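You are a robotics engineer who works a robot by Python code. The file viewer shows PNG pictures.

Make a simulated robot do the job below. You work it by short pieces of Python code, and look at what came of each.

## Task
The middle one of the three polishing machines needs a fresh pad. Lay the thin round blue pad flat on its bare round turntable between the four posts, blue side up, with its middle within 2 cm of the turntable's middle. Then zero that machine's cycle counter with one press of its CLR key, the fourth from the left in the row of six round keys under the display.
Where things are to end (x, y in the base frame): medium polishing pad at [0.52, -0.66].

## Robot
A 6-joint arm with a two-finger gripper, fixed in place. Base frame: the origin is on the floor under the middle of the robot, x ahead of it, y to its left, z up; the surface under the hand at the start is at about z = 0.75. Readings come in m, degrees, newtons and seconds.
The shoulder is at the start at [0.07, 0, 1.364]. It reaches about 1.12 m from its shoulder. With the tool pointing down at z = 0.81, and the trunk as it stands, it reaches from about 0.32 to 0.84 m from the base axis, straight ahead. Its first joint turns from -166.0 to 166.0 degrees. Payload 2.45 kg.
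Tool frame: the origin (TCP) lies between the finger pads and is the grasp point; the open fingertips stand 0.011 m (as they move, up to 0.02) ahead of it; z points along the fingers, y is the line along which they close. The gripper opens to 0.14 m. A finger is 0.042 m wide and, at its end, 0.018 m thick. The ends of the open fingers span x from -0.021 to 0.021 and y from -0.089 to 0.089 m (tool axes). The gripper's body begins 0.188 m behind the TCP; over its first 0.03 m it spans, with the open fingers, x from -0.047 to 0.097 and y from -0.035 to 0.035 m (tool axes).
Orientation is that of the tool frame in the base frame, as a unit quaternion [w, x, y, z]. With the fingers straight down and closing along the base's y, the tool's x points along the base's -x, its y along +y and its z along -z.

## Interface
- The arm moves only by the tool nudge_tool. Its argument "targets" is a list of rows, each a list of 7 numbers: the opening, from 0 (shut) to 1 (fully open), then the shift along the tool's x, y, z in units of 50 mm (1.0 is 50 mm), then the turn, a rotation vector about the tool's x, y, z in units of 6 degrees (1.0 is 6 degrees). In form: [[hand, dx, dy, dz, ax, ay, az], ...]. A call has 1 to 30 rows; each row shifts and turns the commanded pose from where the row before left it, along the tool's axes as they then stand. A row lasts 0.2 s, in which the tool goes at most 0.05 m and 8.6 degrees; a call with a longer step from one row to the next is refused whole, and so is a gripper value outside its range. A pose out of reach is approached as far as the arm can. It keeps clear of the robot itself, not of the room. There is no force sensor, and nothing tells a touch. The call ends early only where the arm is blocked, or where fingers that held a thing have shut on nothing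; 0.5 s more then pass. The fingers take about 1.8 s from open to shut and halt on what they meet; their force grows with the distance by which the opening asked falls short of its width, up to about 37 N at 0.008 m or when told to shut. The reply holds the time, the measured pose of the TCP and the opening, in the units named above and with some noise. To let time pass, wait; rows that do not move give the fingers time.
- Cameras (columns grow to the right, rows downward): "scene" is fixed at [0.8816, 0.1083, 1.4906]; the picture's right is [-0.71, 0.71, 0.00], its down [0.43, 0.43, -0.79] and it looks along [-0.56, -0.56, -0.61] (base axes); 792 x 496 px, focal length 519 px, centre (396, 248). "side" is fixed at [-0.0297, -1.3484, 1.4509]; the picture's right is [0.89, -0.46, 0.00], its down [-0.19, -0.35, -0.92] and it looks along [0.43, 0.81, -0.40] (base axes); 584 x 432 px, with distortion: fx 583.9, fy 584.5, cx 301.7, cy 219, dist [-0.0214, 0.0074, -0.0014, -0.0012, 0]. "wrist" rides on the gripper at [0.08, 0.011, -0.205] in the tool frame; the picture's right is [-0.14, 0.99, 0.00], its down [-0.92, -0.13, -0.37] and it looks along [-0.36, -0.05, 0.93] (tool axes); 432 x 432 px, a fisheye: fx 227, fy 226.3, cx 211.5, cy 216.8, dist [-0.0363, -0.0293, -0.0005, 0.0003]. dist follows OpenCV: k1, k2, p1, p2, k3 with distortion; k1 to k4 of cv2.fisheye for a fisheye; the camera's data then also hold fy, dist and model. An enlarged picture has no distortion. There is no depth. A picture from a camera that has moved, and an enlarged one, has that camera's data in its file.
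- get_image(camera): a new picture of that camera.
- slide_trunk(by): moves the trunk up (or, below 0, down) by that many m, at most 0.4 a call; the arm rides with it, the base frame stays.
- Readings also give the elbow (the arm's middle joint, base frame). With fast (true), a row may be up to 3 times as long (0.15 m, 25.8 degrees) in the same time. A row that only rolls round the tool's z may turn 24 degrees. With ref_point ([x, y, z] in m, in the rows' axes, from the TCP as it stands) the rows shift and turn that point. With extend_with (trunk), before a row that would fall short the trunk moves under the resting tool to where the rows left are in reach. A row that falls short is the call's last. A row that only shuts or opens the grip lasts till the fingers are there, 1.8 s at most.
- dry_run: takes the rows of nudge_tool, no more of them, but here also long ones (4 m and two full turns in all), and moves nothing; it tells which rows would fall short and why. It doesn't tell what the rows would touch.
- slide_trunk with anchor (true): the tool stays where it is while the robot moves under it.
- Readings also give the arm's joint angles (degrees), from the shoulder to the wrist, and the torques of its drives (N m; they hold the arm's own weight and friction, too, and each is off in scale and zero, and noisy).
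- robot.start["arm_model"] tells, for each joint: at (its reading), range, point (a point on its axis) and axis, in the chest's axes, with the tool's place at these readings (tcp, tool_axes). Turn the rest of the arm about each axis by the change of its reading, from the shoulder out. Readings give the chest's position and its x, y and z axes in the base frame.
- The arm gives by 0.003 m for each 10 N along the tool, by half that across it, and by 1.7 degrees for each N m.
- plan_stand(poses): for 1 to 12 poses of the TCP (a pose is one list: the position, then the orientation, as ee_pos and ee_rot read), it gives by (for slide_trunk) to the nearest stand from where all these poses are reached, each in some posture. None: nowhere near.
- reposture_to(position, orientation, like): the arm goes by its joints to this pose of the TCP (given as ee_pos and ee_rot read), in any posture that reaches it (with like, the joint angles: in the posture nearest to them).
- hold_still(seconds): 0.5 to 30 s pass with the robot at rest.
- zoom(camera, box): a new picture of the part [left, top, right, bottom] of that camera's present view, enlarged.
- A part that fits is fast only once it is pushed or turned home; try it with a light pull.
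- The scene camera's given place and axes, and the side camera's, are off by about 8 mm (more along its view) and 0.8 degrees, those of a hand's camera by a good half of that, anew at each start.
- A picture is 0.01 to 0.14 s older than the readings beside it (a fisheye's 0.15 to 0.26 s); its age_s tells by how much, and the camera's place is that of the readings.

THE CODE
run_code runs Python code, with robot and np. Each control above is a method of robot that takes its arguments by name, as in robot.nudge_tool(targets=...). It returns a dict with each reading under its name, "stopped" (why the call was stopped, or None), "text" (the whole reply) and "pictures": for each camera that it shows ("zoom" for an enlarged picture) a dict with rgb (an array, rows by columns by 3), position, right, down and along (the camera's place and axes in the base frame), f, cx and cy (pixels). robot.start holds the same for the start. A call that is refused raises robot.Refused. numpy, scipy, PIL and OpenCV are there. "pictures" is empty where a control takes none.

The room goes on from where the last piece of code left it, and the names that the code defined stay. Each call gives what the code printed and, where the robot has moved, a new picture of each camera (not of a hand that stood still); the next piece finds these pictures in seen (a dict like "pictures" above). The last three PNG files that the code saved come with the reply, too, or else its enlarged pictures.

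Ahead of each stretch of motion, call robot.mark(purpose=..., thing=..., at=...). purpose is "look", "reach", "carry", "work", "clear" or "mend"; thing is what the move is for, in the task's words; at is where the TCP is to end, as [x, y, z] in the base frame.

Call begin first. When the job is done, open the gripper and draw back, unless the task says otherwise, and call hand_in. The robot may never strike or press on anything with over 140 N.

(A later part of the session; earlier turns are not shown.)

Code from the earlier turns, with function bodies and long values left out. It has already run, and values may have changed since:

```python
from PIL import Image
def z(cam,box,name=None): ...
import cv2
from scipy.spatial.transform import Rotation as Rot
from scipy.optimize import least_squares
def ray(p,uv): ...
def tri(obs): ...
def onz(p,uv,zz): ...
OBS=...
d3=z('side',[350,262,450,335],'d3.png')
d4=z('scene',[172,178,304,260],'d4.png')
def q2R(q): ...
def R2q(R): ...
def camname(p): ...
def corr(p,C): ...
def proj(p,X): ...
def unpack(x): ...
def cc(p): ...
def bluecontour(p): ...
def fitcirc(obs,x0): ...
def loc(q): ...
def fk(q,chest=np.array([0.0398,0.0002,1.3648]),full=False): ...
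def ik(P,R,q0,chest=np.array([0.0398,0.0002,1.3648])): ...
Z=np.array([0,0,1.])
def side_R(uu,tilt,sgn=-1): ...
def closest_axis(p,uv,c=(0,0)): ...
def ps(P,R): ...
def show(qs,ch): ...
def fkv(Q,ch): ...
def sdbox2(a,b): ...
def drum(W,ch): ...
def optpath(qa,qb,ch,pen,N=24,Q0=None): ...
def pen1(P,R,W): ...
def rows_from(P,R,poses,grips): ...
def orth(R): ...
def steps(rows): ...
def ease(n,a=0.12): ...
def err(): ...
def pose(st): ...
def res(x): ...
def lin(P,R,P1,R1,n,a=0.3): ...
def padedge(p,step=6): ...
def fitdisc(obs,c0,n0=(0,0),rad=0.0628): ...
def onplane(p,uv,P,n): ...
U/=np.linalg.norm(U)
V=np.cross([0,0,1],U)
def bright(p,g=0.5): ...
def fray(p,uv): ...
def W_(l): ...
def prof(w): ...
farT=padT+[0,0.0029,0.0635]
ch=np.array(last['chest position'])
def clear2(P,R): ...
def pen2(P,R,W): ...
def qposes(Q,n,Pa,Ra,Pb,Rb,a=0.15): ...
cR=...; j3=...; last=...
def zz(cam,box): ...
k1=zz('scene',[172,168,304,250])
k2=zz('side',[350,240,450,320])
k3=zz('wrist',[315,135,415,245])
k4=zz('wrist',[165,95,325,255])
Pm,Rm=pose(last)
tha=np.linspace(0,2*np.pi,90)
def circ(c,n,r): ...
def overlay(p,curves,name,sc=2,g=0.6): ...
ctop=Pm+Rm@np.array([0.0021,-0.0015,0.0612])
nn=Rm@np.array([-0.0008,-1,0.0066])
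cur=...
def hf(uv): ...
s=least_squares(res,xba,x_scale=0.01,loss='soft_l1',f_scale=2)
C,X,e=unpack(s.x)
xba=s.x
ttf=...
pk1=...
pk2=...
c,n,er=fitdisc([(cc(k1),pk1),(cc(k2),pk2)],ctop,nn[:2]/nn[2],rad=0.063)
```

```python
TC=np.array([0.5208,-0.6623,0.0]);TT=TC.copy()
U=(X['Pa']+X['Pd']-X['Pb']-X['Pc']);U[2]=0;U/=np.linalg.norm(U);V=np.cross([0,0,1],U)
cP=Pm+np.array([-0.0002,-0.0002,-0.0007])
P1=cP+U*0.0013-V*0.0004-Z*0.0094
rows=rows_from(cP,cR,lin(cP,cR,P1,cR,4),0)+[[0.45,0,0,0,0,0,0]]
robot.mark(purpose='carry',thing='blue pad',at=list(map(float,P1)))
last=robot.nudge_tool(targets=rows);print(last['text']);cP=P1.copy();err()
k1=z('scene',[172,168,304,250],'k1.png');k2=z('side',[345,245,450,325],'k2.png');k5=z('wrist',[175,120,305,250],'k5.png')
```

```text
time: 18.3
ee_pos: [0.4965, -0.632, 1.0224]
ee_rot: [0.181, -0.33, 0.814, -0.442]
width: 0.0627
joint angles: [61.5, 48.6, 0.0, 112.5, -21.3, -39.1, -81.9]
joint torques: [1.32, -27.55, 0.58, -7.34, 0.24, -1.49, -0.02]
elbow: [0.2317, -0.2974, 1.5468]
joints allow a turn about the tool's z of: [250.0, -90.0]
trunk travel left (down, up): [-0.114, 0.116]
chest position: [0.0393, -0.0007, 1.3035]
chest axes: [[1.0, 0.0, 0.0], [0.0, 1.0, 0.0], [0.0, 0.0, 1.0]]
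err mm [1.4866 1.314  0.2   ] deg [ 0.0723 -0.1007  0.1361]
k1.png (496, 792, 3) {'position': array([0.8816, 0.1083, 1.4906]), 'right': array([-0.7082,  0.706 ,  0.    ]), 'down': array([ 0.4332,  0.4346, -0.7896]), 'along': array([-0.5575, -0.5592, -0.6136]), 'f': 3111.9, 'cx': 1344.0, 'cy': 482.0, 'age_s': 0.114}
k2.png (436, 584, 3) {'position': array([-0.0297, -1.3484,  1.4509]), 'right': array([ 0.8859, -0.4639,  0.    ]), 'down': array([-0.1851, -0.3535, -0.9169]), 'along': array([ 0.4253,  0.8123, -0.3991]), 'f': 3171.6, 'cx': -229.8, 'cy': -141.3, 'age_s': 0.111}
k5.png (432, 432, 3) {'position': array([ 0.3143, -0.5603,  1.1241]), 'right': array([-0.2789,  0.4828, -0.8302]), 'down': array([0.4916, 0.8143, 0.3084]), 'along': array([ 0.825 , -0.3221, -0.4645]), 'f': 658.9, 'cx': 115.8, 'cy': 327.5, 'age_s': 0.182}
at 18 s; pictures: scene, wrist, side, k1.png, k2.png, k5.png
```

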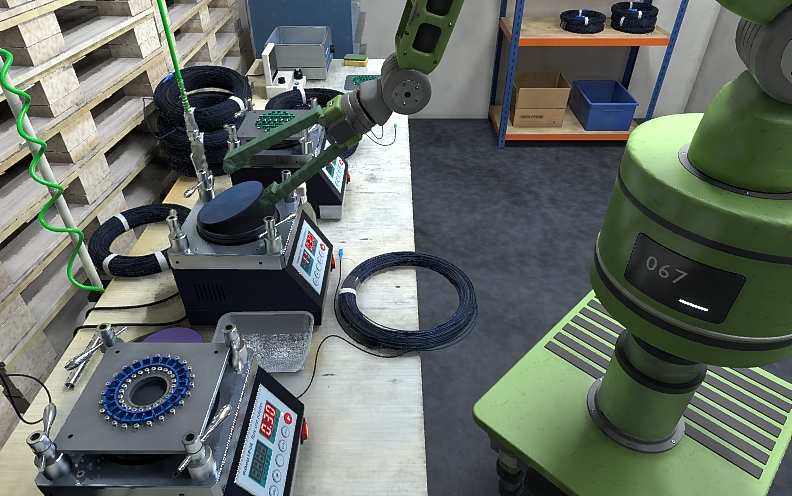

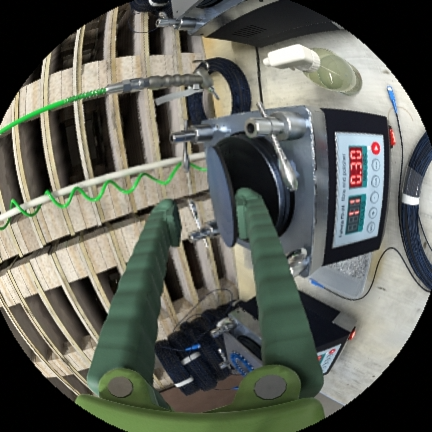

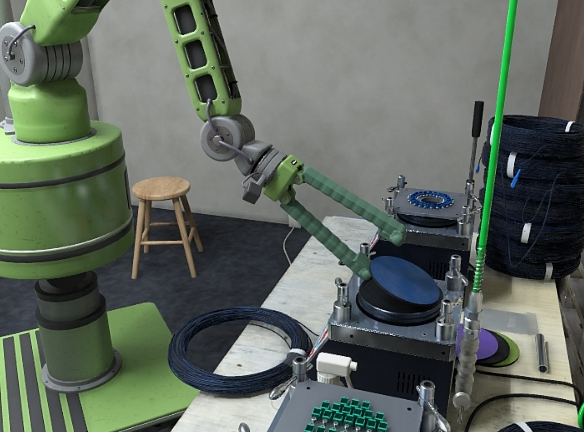

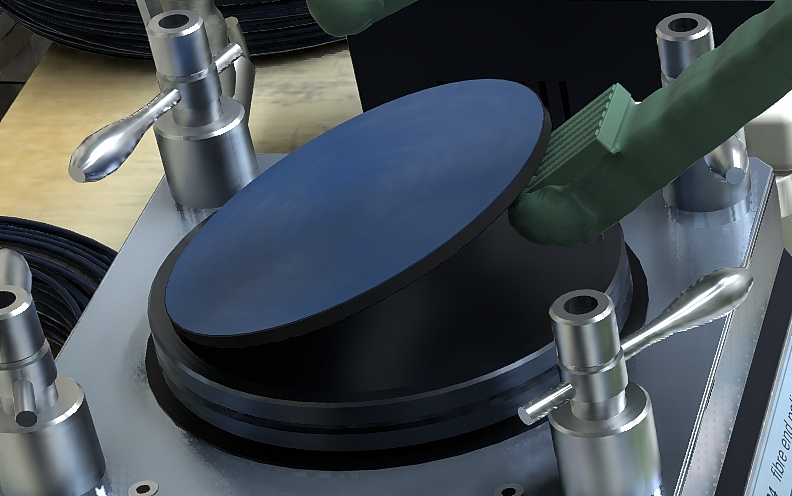

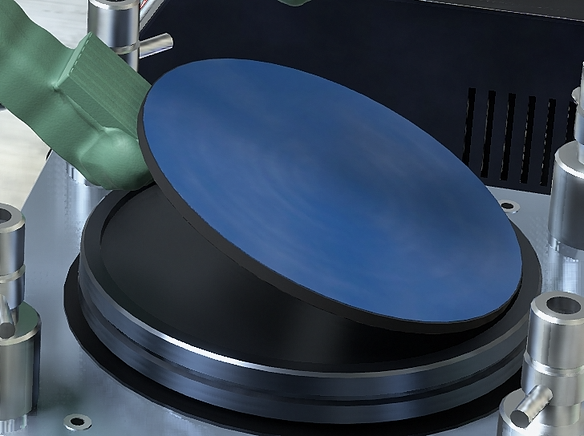

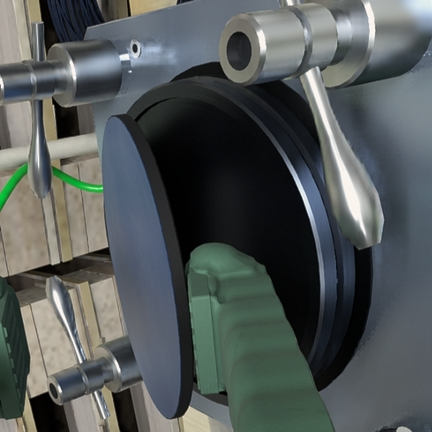

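```python
def bluecontour(p,th=16):
    im=cv2.GaussianBlur(p['rgb'],(3,3),0).astype(int)
    m=((im[...,2]-im[...,0]>th+8)&(im[...,2]>55)).astype(np.uint8)
    m=cv2.morphologyEx(m,cv2.MORPH_OPEN,np.ones((9,9)))
    cs,_=cv2.findContours(m,cv2.RETR_EXTERNAL,cv2.CHAIN_APPROX_NONE)
    return max(cs,key=cv2.contourArea)[:,0,:].astype(float)
pk1=[(165,303),(200,228),(280,157),(400,97),(490,79),(543,120),(500,197),(400,273),(300,321),(220,335)]
pk2=[(143,118),(220,58),(350,93),(450,159),(521,265),(490,311),(430,321),(320,295),(220,233),(165,174)]
c,n,er=fitdisc([(cc(k1),pk1),(cc(k2),pk2)],W_([0,0,0.98]),U[:2]*0.4,rad=0.063)
tl=np.arcsin(n@U);print(loc(c),np.degrees(tl),n@V,er)
dd=U*np.cos(tl)-Z*np.sin(tl);print('far',loc(c+dd*0.0635-n*0.005),'near',loc(c-dd*0.0635-n*0.005))
Pm,Rm=pose(last);Pm=(Pm+cP)/2
fp=lambda w,P,R,xs=(-0.018,0.018),sy=1: np.array([P+R@np.r_[x_,sy*q[0],q[1]] for x_ in xs for q in prof(w)])
cur=[(circ(c,n,0.063),(255,0,0)),(circ(W_([0,0,0.953]),Z,0.065),(255,255,0)),(fp(0.0627,Pm,Rm),(255,0,255))]
overlay(k1,cur,'o1.png');overlay(k2,cur,'o2.png')
for w in (0.0627,0.1): print([np.round(loc(q)[[0,2]]*1000,1).tolist() for q in fp(w,Pm,Rm,(0,))])
```

```text
[0.0057 0.0013 0.9773] 20.523516780619797 0.001758187984822636 0.17898140064184082
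far [0.0634 0.0013 0.9504] near [-0.0555  0.0013  0.9949]
[[-75.2, 1010.3], [-47.5, 991.0], [-44.0, 984.4], [-45.3, 977.6], [-53.1, 971.1], [-64.2, 971.0], [-106.7, 1002.6], [-144.5, 1030.8]]
[[-85.0, 998.2], [-59.3, 976.3], [-56.4, 969.4], [-58.5, 962.8], [-66.8, 957.1], [-77.9, 958.1], [-117.0, 993.8], [-151.9, 1025.6]]
at 18 s; pictures: o1.png, o2.png
```

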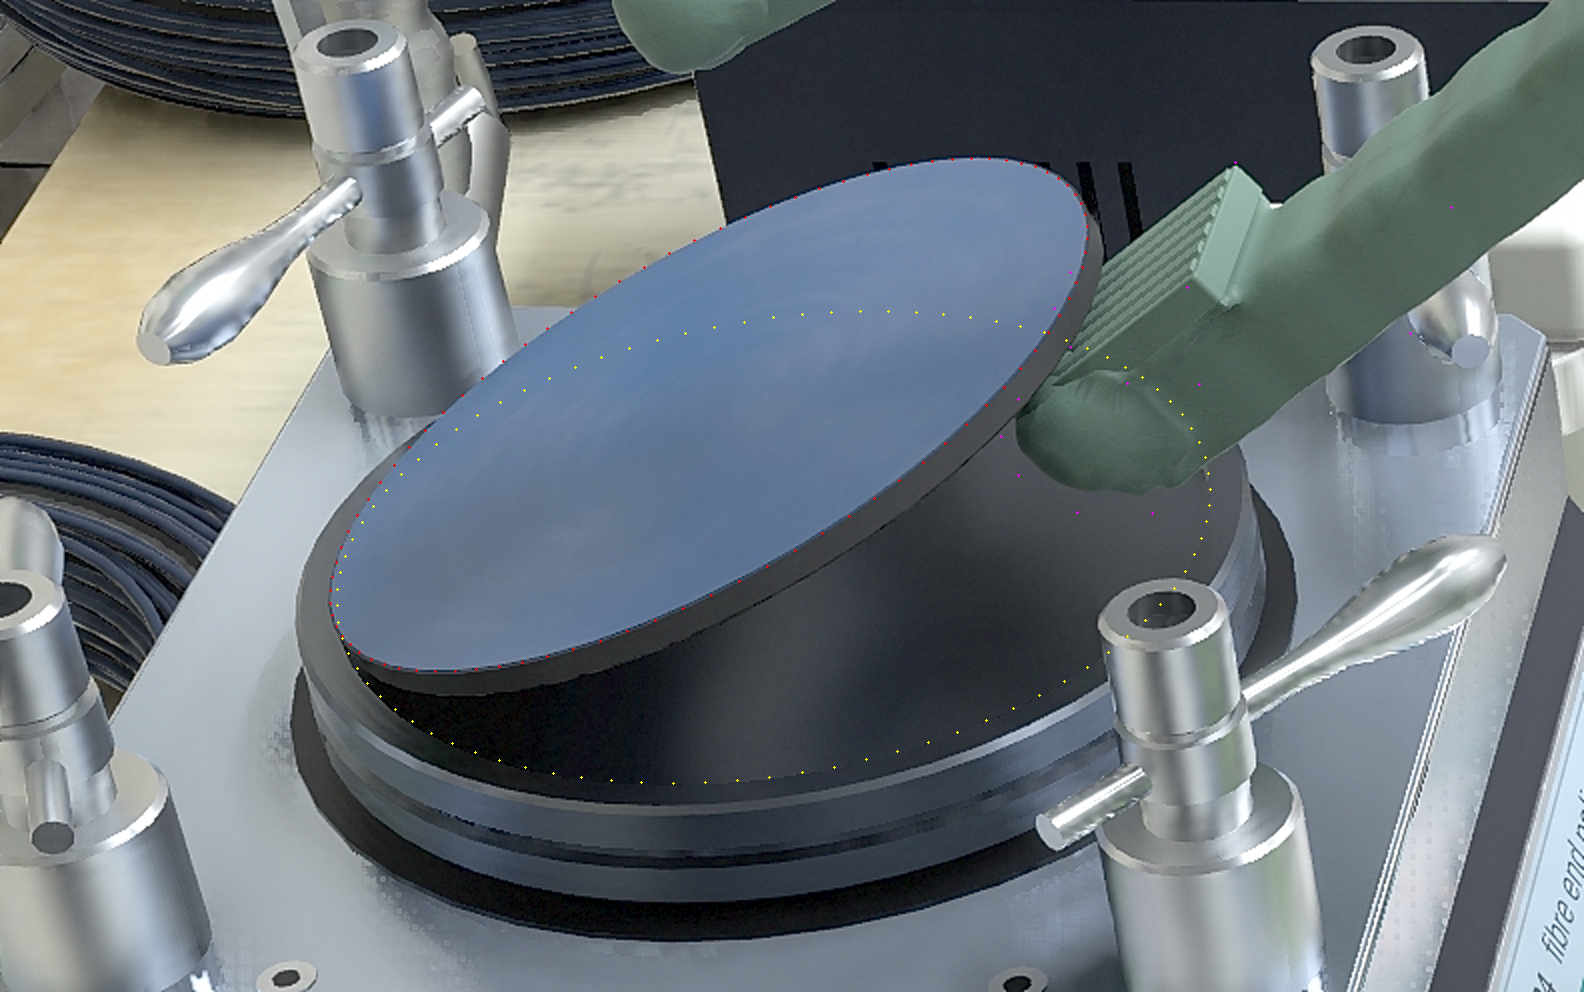

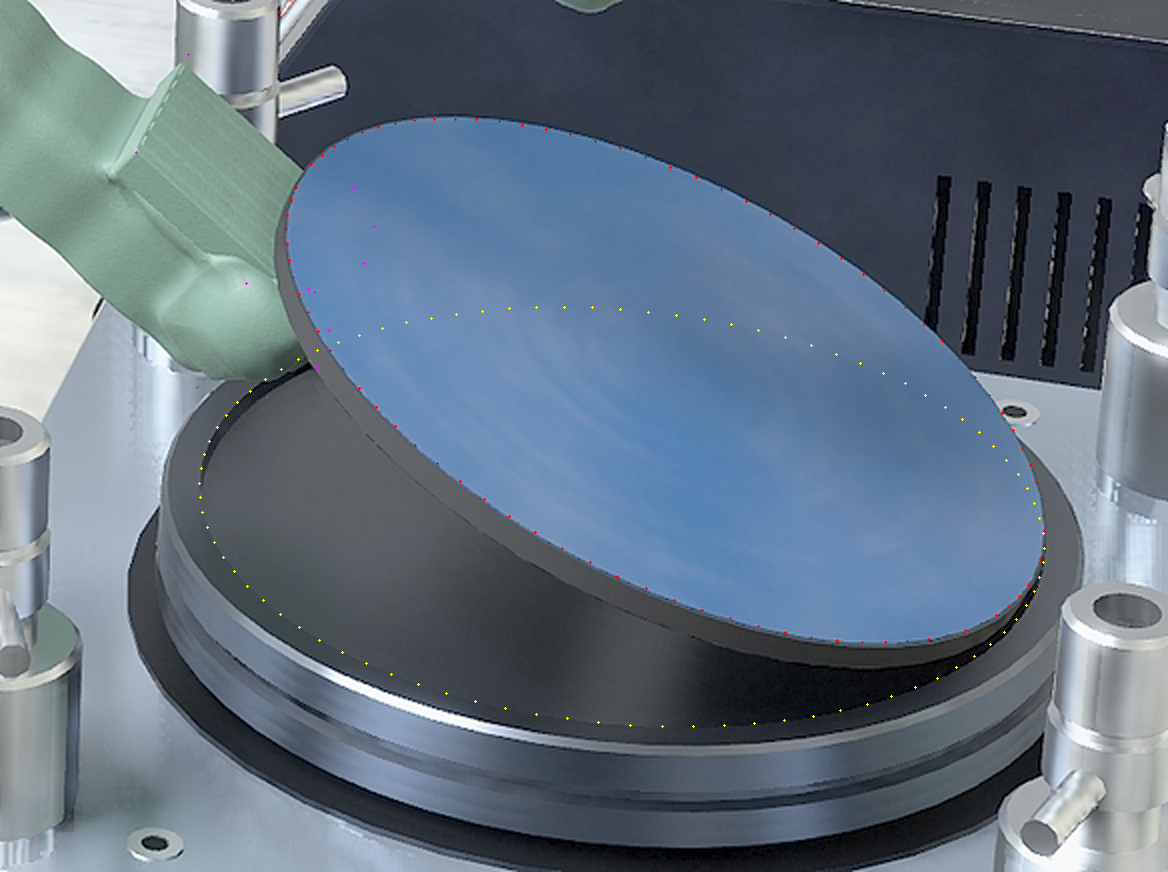

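```python
offs=[(0,-0.0003,0),(0,-0.0006,0),(-0.0003,-0.0009,0),(-0.001,-0.001,-0.0003),(-0.002,-0.001,-0.0006),(-0.0035,-0.001,-0.001),(-0.0055,-0.001,-0.001),(-0.008,-0.001,-0.001),(-0.011,-0.001,-0.0005),(-0.015,-0.001,0.003),(-0.02,-0.001,0.01)]
gr=[0.52,0.59,0.66,0.71]+[0.71]*7
poses=[(cP+U*a+V*b+Z*c_,cR) for a,b,c_ in offs]
rows=rows_from(cP,cR,poses,gr)
robot.mark(purpose='clear',thing='blue pad',at=list(map(float,poses[-1][0])))
last=robot.nudge_tool(targets=rows);print(last['text']);cP=poses[-1][0].copy();err()
k1=z('scene',[172,168,304,250],'k1.png');k2=z('side',[345,250,450,330],'k2.png');k5=z('wrist',[175,120,305,250],'k5.png')
```

```text
time: 22.2
ee_pos: [0.4807, -0.6175, 1.0334]
ee_rot: [0.18, -0.331, 0.814, -0.443]
width: 0.0989
joint angles: [62.3, 46.3, 0.0, 116.3, -21.7, -40.6, -82.4]
joint torques: [1.28, -26.05, -0.21, -6.49, 0.19, -1.31, 0.2]
elbow: [0.2222, -0.2886, 1.5624]
joints allow a turn about the tool's z of: [250.0, -90.0]
trunk travel left (down, up): [-0.114, 0.116]
chest position: [0.0393, -0.0007, 1.3035]
chest axes: [[1.0, 0.0, 0.0], [0.0, 1.0, 0.0], [0.0, 0.0, 1.0]]
err mm [0.2777 2.099  1.2   ] deg [ 0.1071 -0.0202 -0.0285]
k1.png (496, 792, 3) {'position': array([0.8816, 0.1083, 1.4906]), 'right': array([-0.7082,  0.706 ,  0.    ]), 'down': array([ 0.4332,  0.4346, -0.7896]), 'along': array([-0.5575, -0.5592, -0.6136]), 'f': 3111.9, 'cx': 1344.0, 'cy': 482.0, 'age_s': 0.115}
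k2.png (436, 584, 3) {'position': array([-0.0297, -1.3484,  1.4509]), 'right': array([ 0.8859, -0.4639,  0.    ]), 'down': array([-0.1851, -0.3535, -0.9169]), 'along': array([ 0.4253,  0.8123, -0.3991]), 'f': 3171.6, 'cx': -229.8, 'cy': -168.6, 'age_s': 0.113}
k5.png (432, 432, 3) {'position': array([ 0.2996, -0.5479,  1.1342]), 'right': array([-0.2771,  0.4819, -0.8312]), 'down': array([0.4909, 0.8147, 0.3087]), 'along': array([ 0.826 , -0.3225, -0.4623]), 'f': 658.9, 'cx': 115.8, 'cy': 327.5, 'age_s': 0.183}
at 22 s; pictures: scene, wrist, side, k1.png, k2.png, k5.png
```

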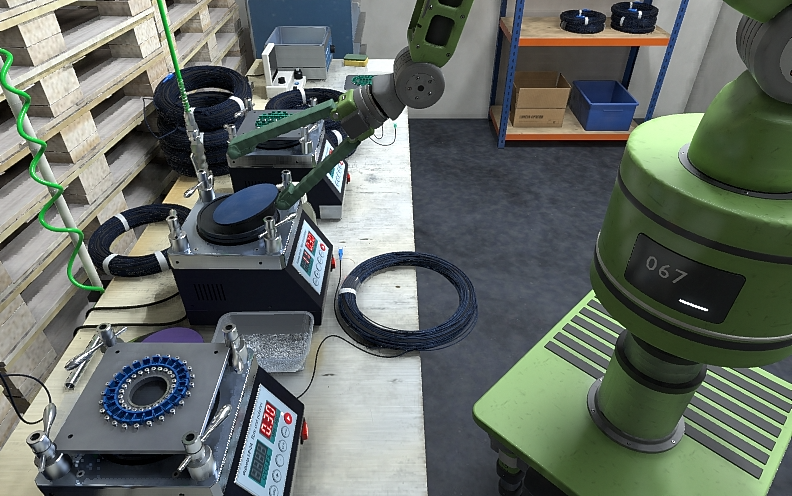

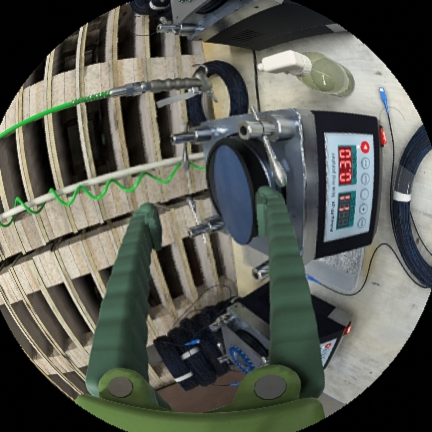

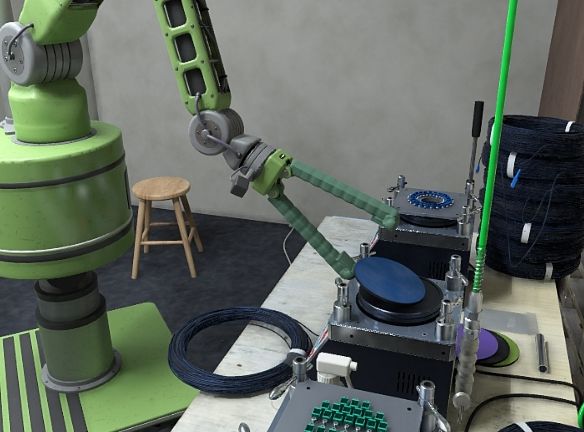

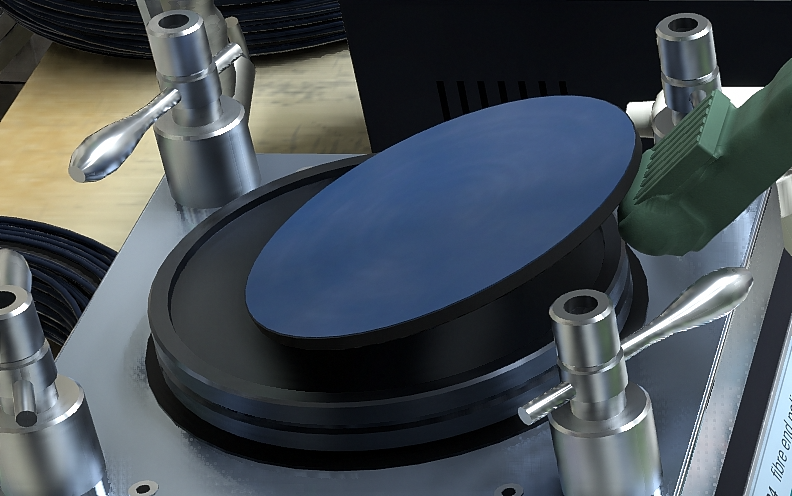

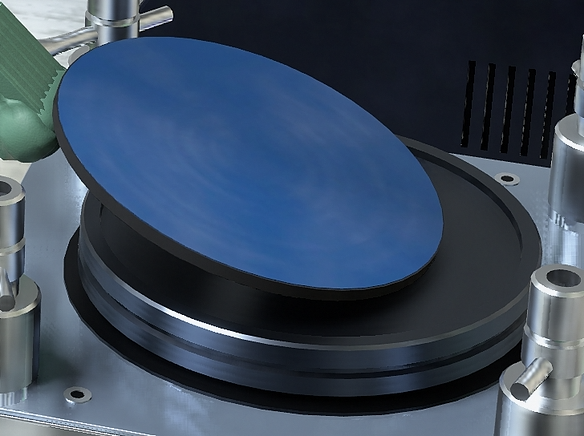

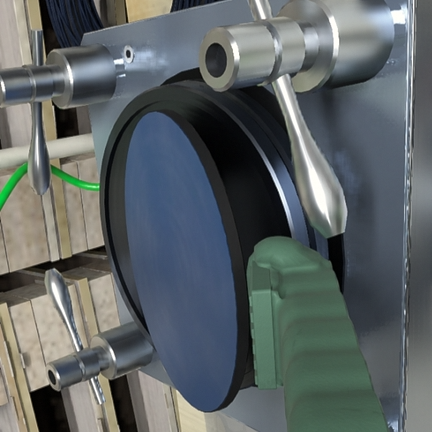

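```python
Pm,Rm=pose(last);Pm=(Pm+cP+np.array([0.0008,0.0012,0.0004]))/2
c,n,er=fitdisc([(cc(k1),padedge(k1,12)),(cc(k2),padedge(k2,12))],W_([-0.02,0,0.975]),U[:2]*0.35,rad=0.063)
tl=np.arcsin(n@U);print(loc(c),np.degrees(tl),n@V,er)
dd=U*np.cos(tl)-Z*np.sin(tl);A=c+dd*0.0635-n*0.005;B=c-dd*0.0635-n*0.005;print('far',loc(A),'near',loc(B),'in tool',Rm.T@(B-Pm))
print([np.round(loc(q)[[0,2]]*1000,1).tolist() for q in fp(0.0989,Pm,Rm,(0,))],loc(Pm))
cur=[(circ(c,n,0.063),(255,0,0)),(circ(W_([0,0,0.953]),Z,0.065),(255,255,0)),(fp(0.0989,Pm,Rm,(-0.015,0.015)),(255,0,255))]
overlay(k1,cur,'o1.png');overlay(k2,cur,'o2.png')
k6=z('wrist',[240,175,300,245],'k6.png')
```

```text
[-0.0195  0.0001  0.9738] 17.014433161461643 -0.019772702362798777 0.14317340759773672
far [0.0397 0.0002 0.9504] near [-0.0817  0.0002  0.9876] in tool [0.0017 0.0502 0.0061]
[[-105.5, 1009.3], [-79.8, 987.4], [-76.9, 980.6], [-78.9, 973.9], [-87.2, 968.2], [-98.3, 969.1], [-137.6, 1004.7], [-172.5, 1036.3]] [-0.0596  0.0021  1.033 ]
k6.png (432, 432, 3) {'position': array([ 0.2996, -0.5479,  1.1342]), 'right': array([-0.2771,  0.4819, -0.8312]), 'down': array([0.4909, 0.8147, 0.3087]), 'along': array([ 0.826 , -0.3225, -0.4623]), 'f': 1300.6, 'cx': -139.2, 'cy': 258.7, 'age_s': 0.183}
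at 22 s; pictures: o1.png, o2.png, k6.png
```

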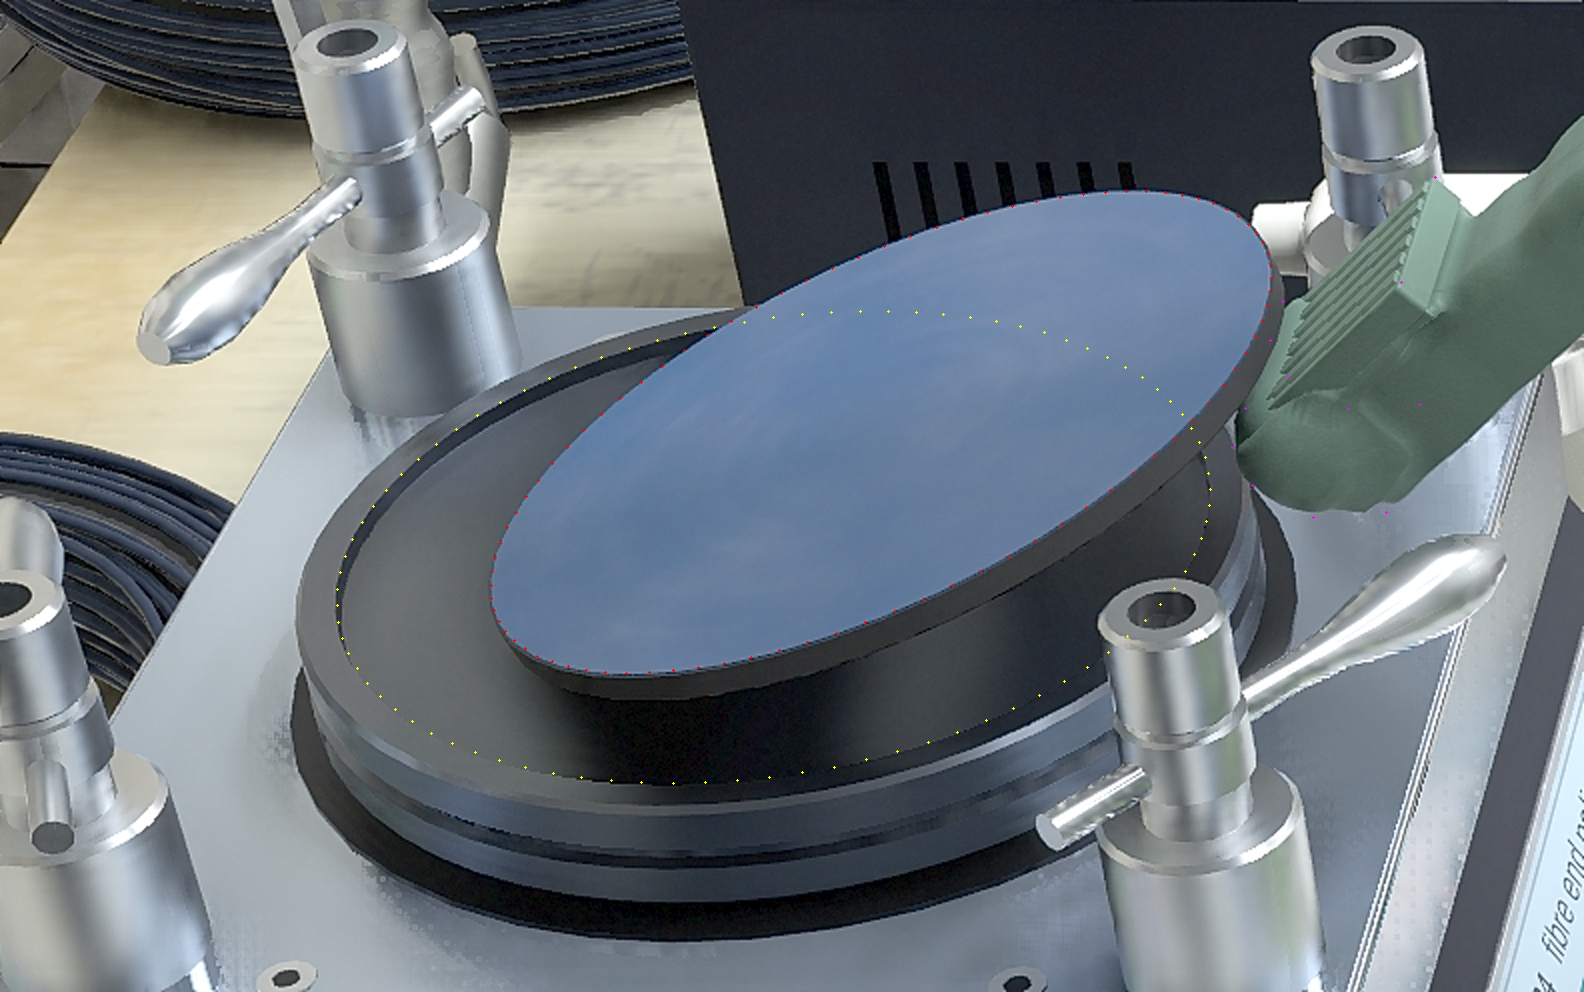

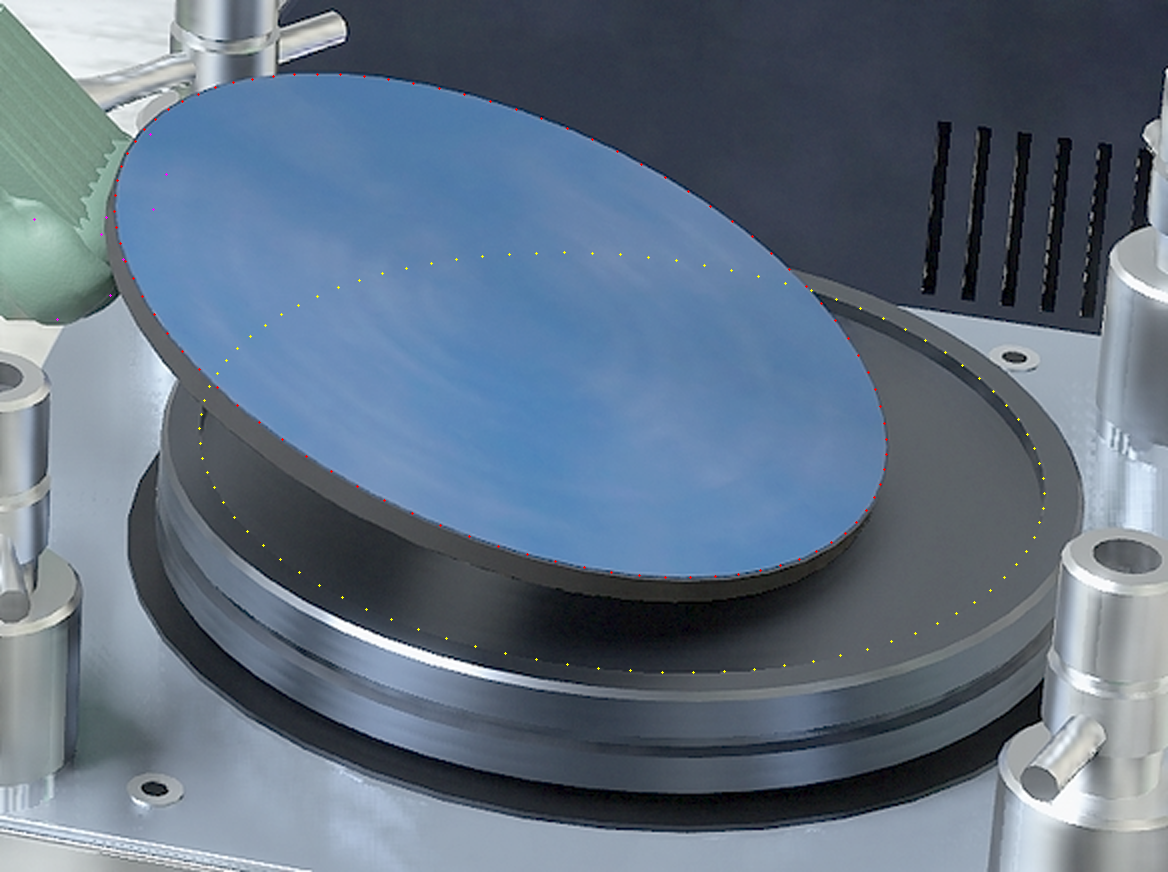

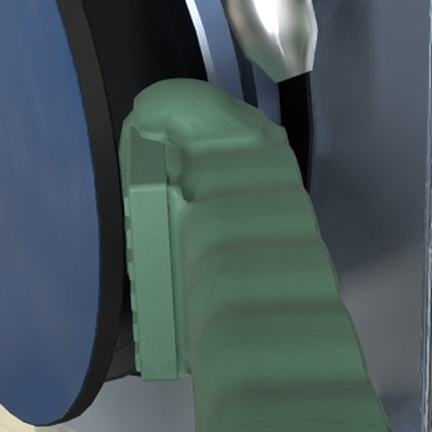

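```python
Bt=Rm.T@(B-Pm);B0=cP+cR@Bt
dB=W_([-0.0620,0.0,0.9715])-B
def relpath(T1,lean,n=16):
    out=[]
    for t in ease(n,0.2):
        Tt=33+(T1-33)*t;R=side_R(U,Tt)
        ph=np.radians(Tt+7);nf=U*np.sin(ph)+Z*np.cos(ph)
        R=Rot.from_rotvec(nf*np.radians(lean)*np.sin(min(1,t/0.7)*np.pi/2)).as_matrix()@R
        out.append((B0+dB*t-R@Bt,R))
    return out
for T1,lean in [(68,0),(68,8),(68,-5)]:
    q=np.array(last['joint angles']);print(T1,lean)
    ps_=relpath(T1,lean);o=[]
    for P,R in ps_:
        q,er=ik(P,R,q,ch);o.append(np.round(q[4:]).astype(int).tolist())
    print(o);rows=rows_from(cP,cR,ps_,0.71);print(steps(rows),robot.dry_run(targets=rows)['text'])
    print('low',[round(fp(0.0989,P+Pm-cP,R)[:,2].min(),4) for P,R in ps_][::3],'upper',fp(0.0989,*ps_[-1],sy=-1)[:,2].min())
```

```text
68 0
[[-21, -39, -82], [-22, -36, -81], [-23, -32, -79], [-25, -27, -77], [-29, -23, -73], [-33, -18, -68], [-41, -14, -61], [-54, -11, -47], [-79, -8, -22], [-113, -8, 12], [-139, -10, 39], [-154, -14, 54], [-162, -18, 62], [-167, -22, 67], [-169, -25, 69], [-170, -26, 70]]
(np.float64(4.105991002835724), np.float64(2.552415679124899)) every row is in reach
low [np.float64(0.968), np.float64(0.9658), np.float64(0.9635), np.float64(0.9615), np.float64(0.9598), np.float64(0.9587)] upper 1.002226176466496
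68 8
[[-22, -39, -82], [-25, -36, -79], [-30, -32, -74], [-37, -28, -68], [-45, -25, -59], [-55, -22, -49], [-68, -20, -37], [-82, -18, -22], [-97, -18, -7], [-111, -19, 8], [-124, -20, 22], [-135, -22, 33], [-143, -25, 42], [-149, -29, 49], [-153, -31, 52], [-154, -32, 54]]
(np.float64(4.106399527070264), np.float64(2.825380854281417)) every row is in reach
low [np.float64(0.9679), np.float64(0.965), np.float64(0.962), np.float64(0.9595), np.float64(0.9577), np.float64(0.9566)] upper 0.9999886544410285
68 -5
[[-21, -39, -83], [-20, -36, -83], [-19, -32, -83], [-18, -27, -83], [-17, -22, -83], [-17, -18, -83], [-17, -13, -83], [-18, -8, -81], [-27, -4, -72], [34, 2, -133], [3, 6, -102], [-1, 11, -98], [-2, 15, -97], [-3, 20, -96], [-4, 23, -96], [-4, 24, -96]]
(np.float64(4.1307958404368375), np.float64(2.662375673399279)) would fall short: row 11, 12, 13, 14 (row 11: the arm can't take that pose from this posture; short by 0.004 m and 2.0 degrees; another posture of the arm reaches the last pose; with extend_with the robot looks for a place from which the rows are in reach)
low [np.float64(0.9679), np.float64(0.9652), np.float64(0.9623), np.float64(0.96), np.float64(0.9582), np.float64(0.9571)] upper 1.0005508825486633
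at 22 s; pictures: scene, wrist, side
```

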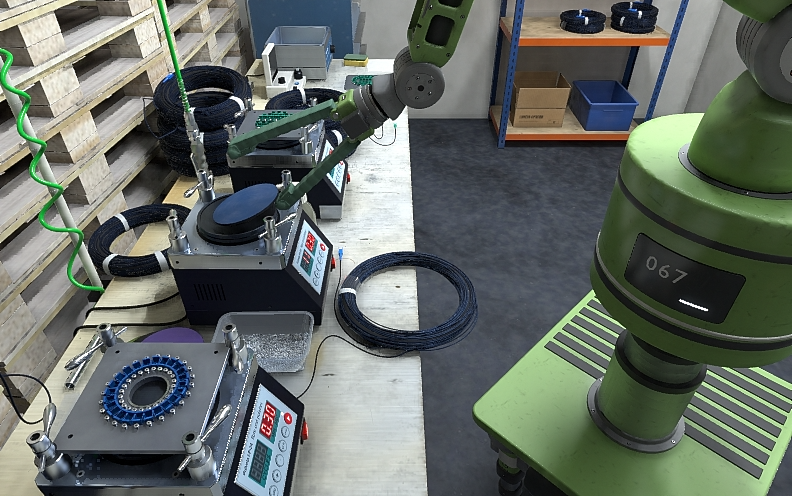

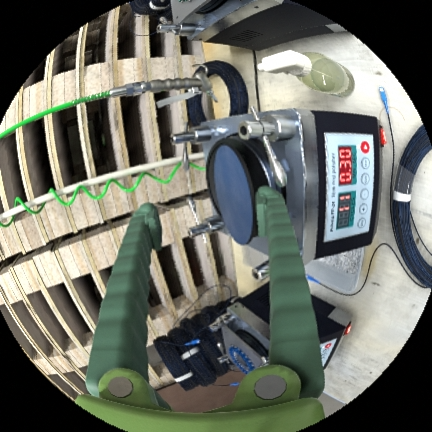

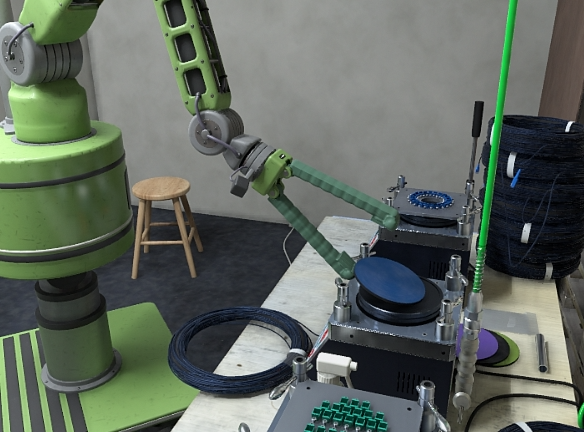

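```python
ps_=relpath(67,8,16);rows=rows_from(cP,cR,ps_,0.71)
dr=robot.dry_run(targets=rows)['text'];print(dr)
robot.mark(purpose='mend',thing='blue pad',at=list(map(float,ps_[-1][0])))
last=robot.nudge_tool(targets=rows);print(last['text']);cP,cR=ps_[-1];err()
k1=z('scene',[172,168,304,250],'k1.png');k2=z('side',[345,250,450,330],'k2.png');k5=z('wrist',[165,120,305,260],'k5.png')
```

```text
every row is in reach
time: 25.7
ee_pos: [0.5089, -0.649, 0.9988]
ee_rot: [0.139, -0.372, 0.905, -0.155]
width: 0.0989
joint angles: [61.5, 54.0, 0.0, 77.7, -152.8, -31.1, 52.5]
joint torques: [0.78, -31.55, 0.52, -10.24, 0.58, 0.44, -0.01]
elbow: [0.2422, -0.3203, 1.5157]
joints allow a turn about the tool's z of: [120.0, -220.0]
trunk travel left (down, up): [-0.114, 0.116]
chest position: [0.0393, -0.0008, 1.3034]
chest axes: [[1.0, 0.0, 0.0], [0.0, 1.0, 0.0001], [0.0, -0.0001, 1.0]]
err mm [1.3374 1.7486 2.7566] deg [-0.3825 -0.1813 -0.0744]
k1.png (496, 792, 3) {'position': array([0.8816, 0.1083, 1.4906]), 'right': array([-0.7082,  0.706 ,  0.    ]), 'down': array([ 0.4332,  0.4346, -0.7896]), 'along': array([-0.5575, -0.5592, -0.6136]), 'f': 3111.9, 'cx': 1344.0, 'cy': 482.0, 'age_s': 0.116}
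k2.png (436, 584, 3) {'position': array([-0.0297, -1.3484,  1.4509]), 'right': array([ 0.8859, -0.4639,  0.    ]), 'down': array([-0.1851, -0.3535, -0.9169]), 'along': array([ 0.4253,  0.8123, -0.3991]), 'f': 3171.6, 'cx': -229.8, 'cy': -168.6, 'age_s': 0.114}
k5.png (432, 432, 3) {'position': array([ 0.3714, -0.6629,  1.1693]), 'right': array([-0.528 ,  0.7675, -0.3635]), 'down': array([0.5767, 0.6383, 0.5099]), 'along': array([ 0.6234,  0.0596, -0.7796]), 'f': 613.3, 'cx': 137.8, 'cy': 304.8, 'age_s': 0.184}
at 26 s; pictures: scene, wrist, side, k1.png, k2.png, k5.png
```

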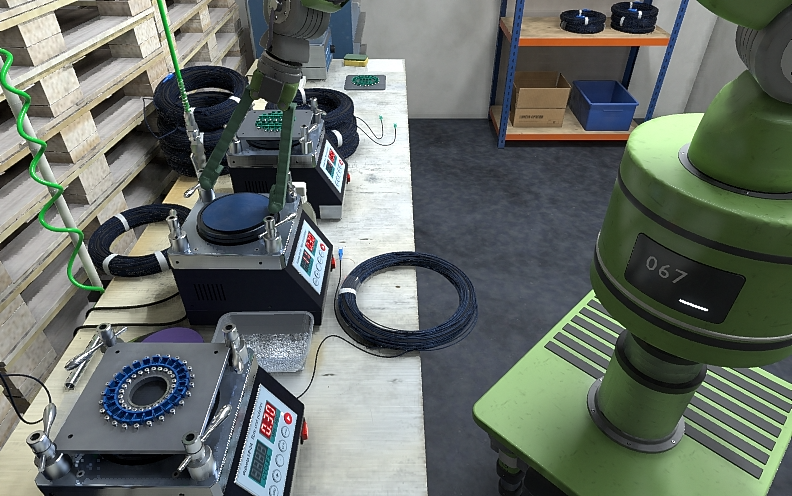

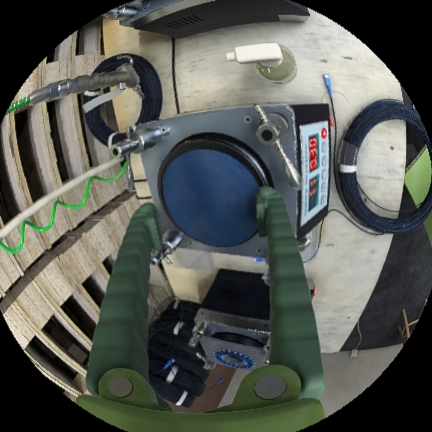

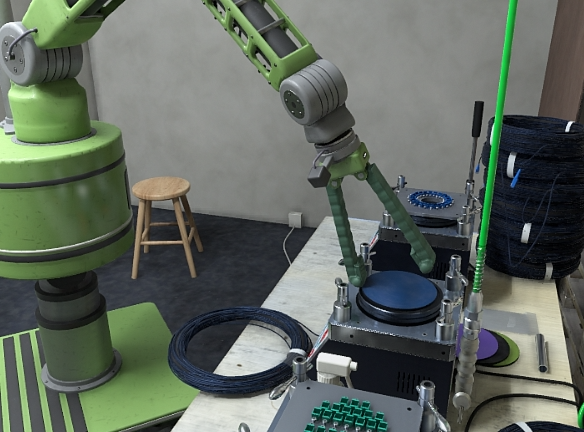

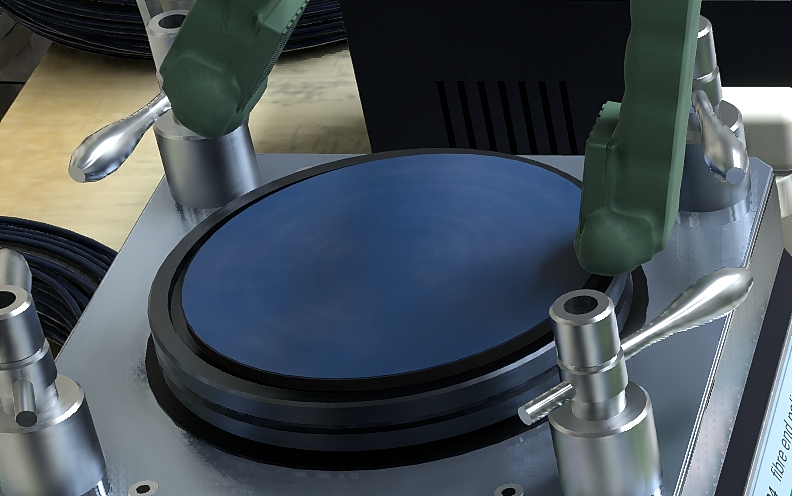

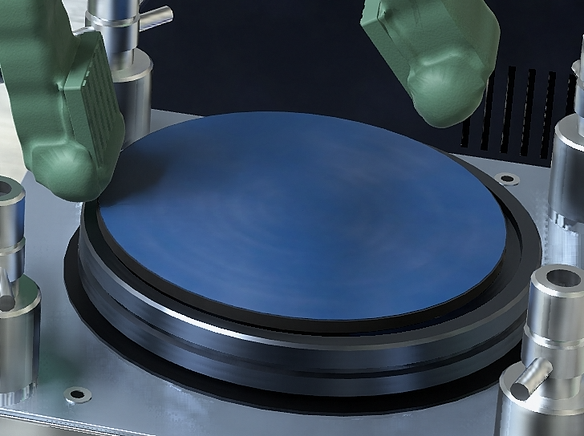

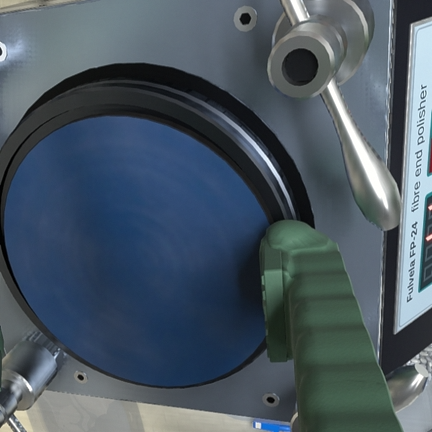

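```python
Pm,Rm=pose(last)
c,n,er=fitdisc([(cc(k1),padedge(k1,10)),(cc(k2),padedge(k2,10))],W_([0,0,0.956]),(0,0),rad=0.063)
print(loc(c),'n',n@U,n@V,np.degrees(np.arccos(n[2])),er)
c3_,n3,er=fitdisc([(cc(k1),padedge(k1,10)),(cc(k2),padedge(k2,10)),(cc(k5),padedge(k5,10))],W_([0,0,0.956]),(0,0),rad=0.063)
print(loc(c3_),'n',n3@U,n3@V,np.degrees(np.arccos(n3[2])),er)
for xs in (-0.015,0,0.015): print([np.round(loc(q)*1000,1).tolist() for q in fp(0.0989,Pm,Rm,(xs,))][:6])
cur=[(circ(c,n,0.063),(255,0,0)),(circ(W_([0,0,0.953]),Z,0.065),(255,255,0)),(fp(0.0989,Pm,Rm,(-0.015,0.015)),(255,0,255))]
overlay(k1,cur,'o1.png',g=0.5);overlay(k2,cur,'o2.png',g=0.5);overlay(k5,cur,'o3.png',g=0.5)
```

```text
[-0.0031  0.0017  0.9569] n 0.0230181358353923 -0.013291508056932725 1.5231037481835785 0.18732801755397266
[-0.0031  0.0018  0.957 ] n 0.02293228883321523 -0.013367326151842798 1.5210284776815493 0.2574367457635479
[[-69.7, 12.5, 1007.1], [-61.0, 17.3, 974.8], [-62.4, 18.3, 967.6], [-67.9, 18.6, 963.3], [-78.0, 18.2, 963.3], [-86.6, 16.9, 970.2]]
[[-69.1, -2.3, 1005.0], [-60.4, 2.5, 972.8], [-61.8, 3.4, 965.6], [-67.3, 3.8, 961.2], [-77.4, 3.4, 961.2], [-86.0, 2.1, 968.1]]
[[-68.4, -17.2, 1003.0], [-59.8, -12.4, 970.7], [-61.2, -11.4, 963.5], [-66.6, -11.1, 959.2], [-76.7, -11.5, 959.2], [-85.3, -12.8, 966.1]]
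at 26 s; pictures: o1.png, o2.png, o3.png
```

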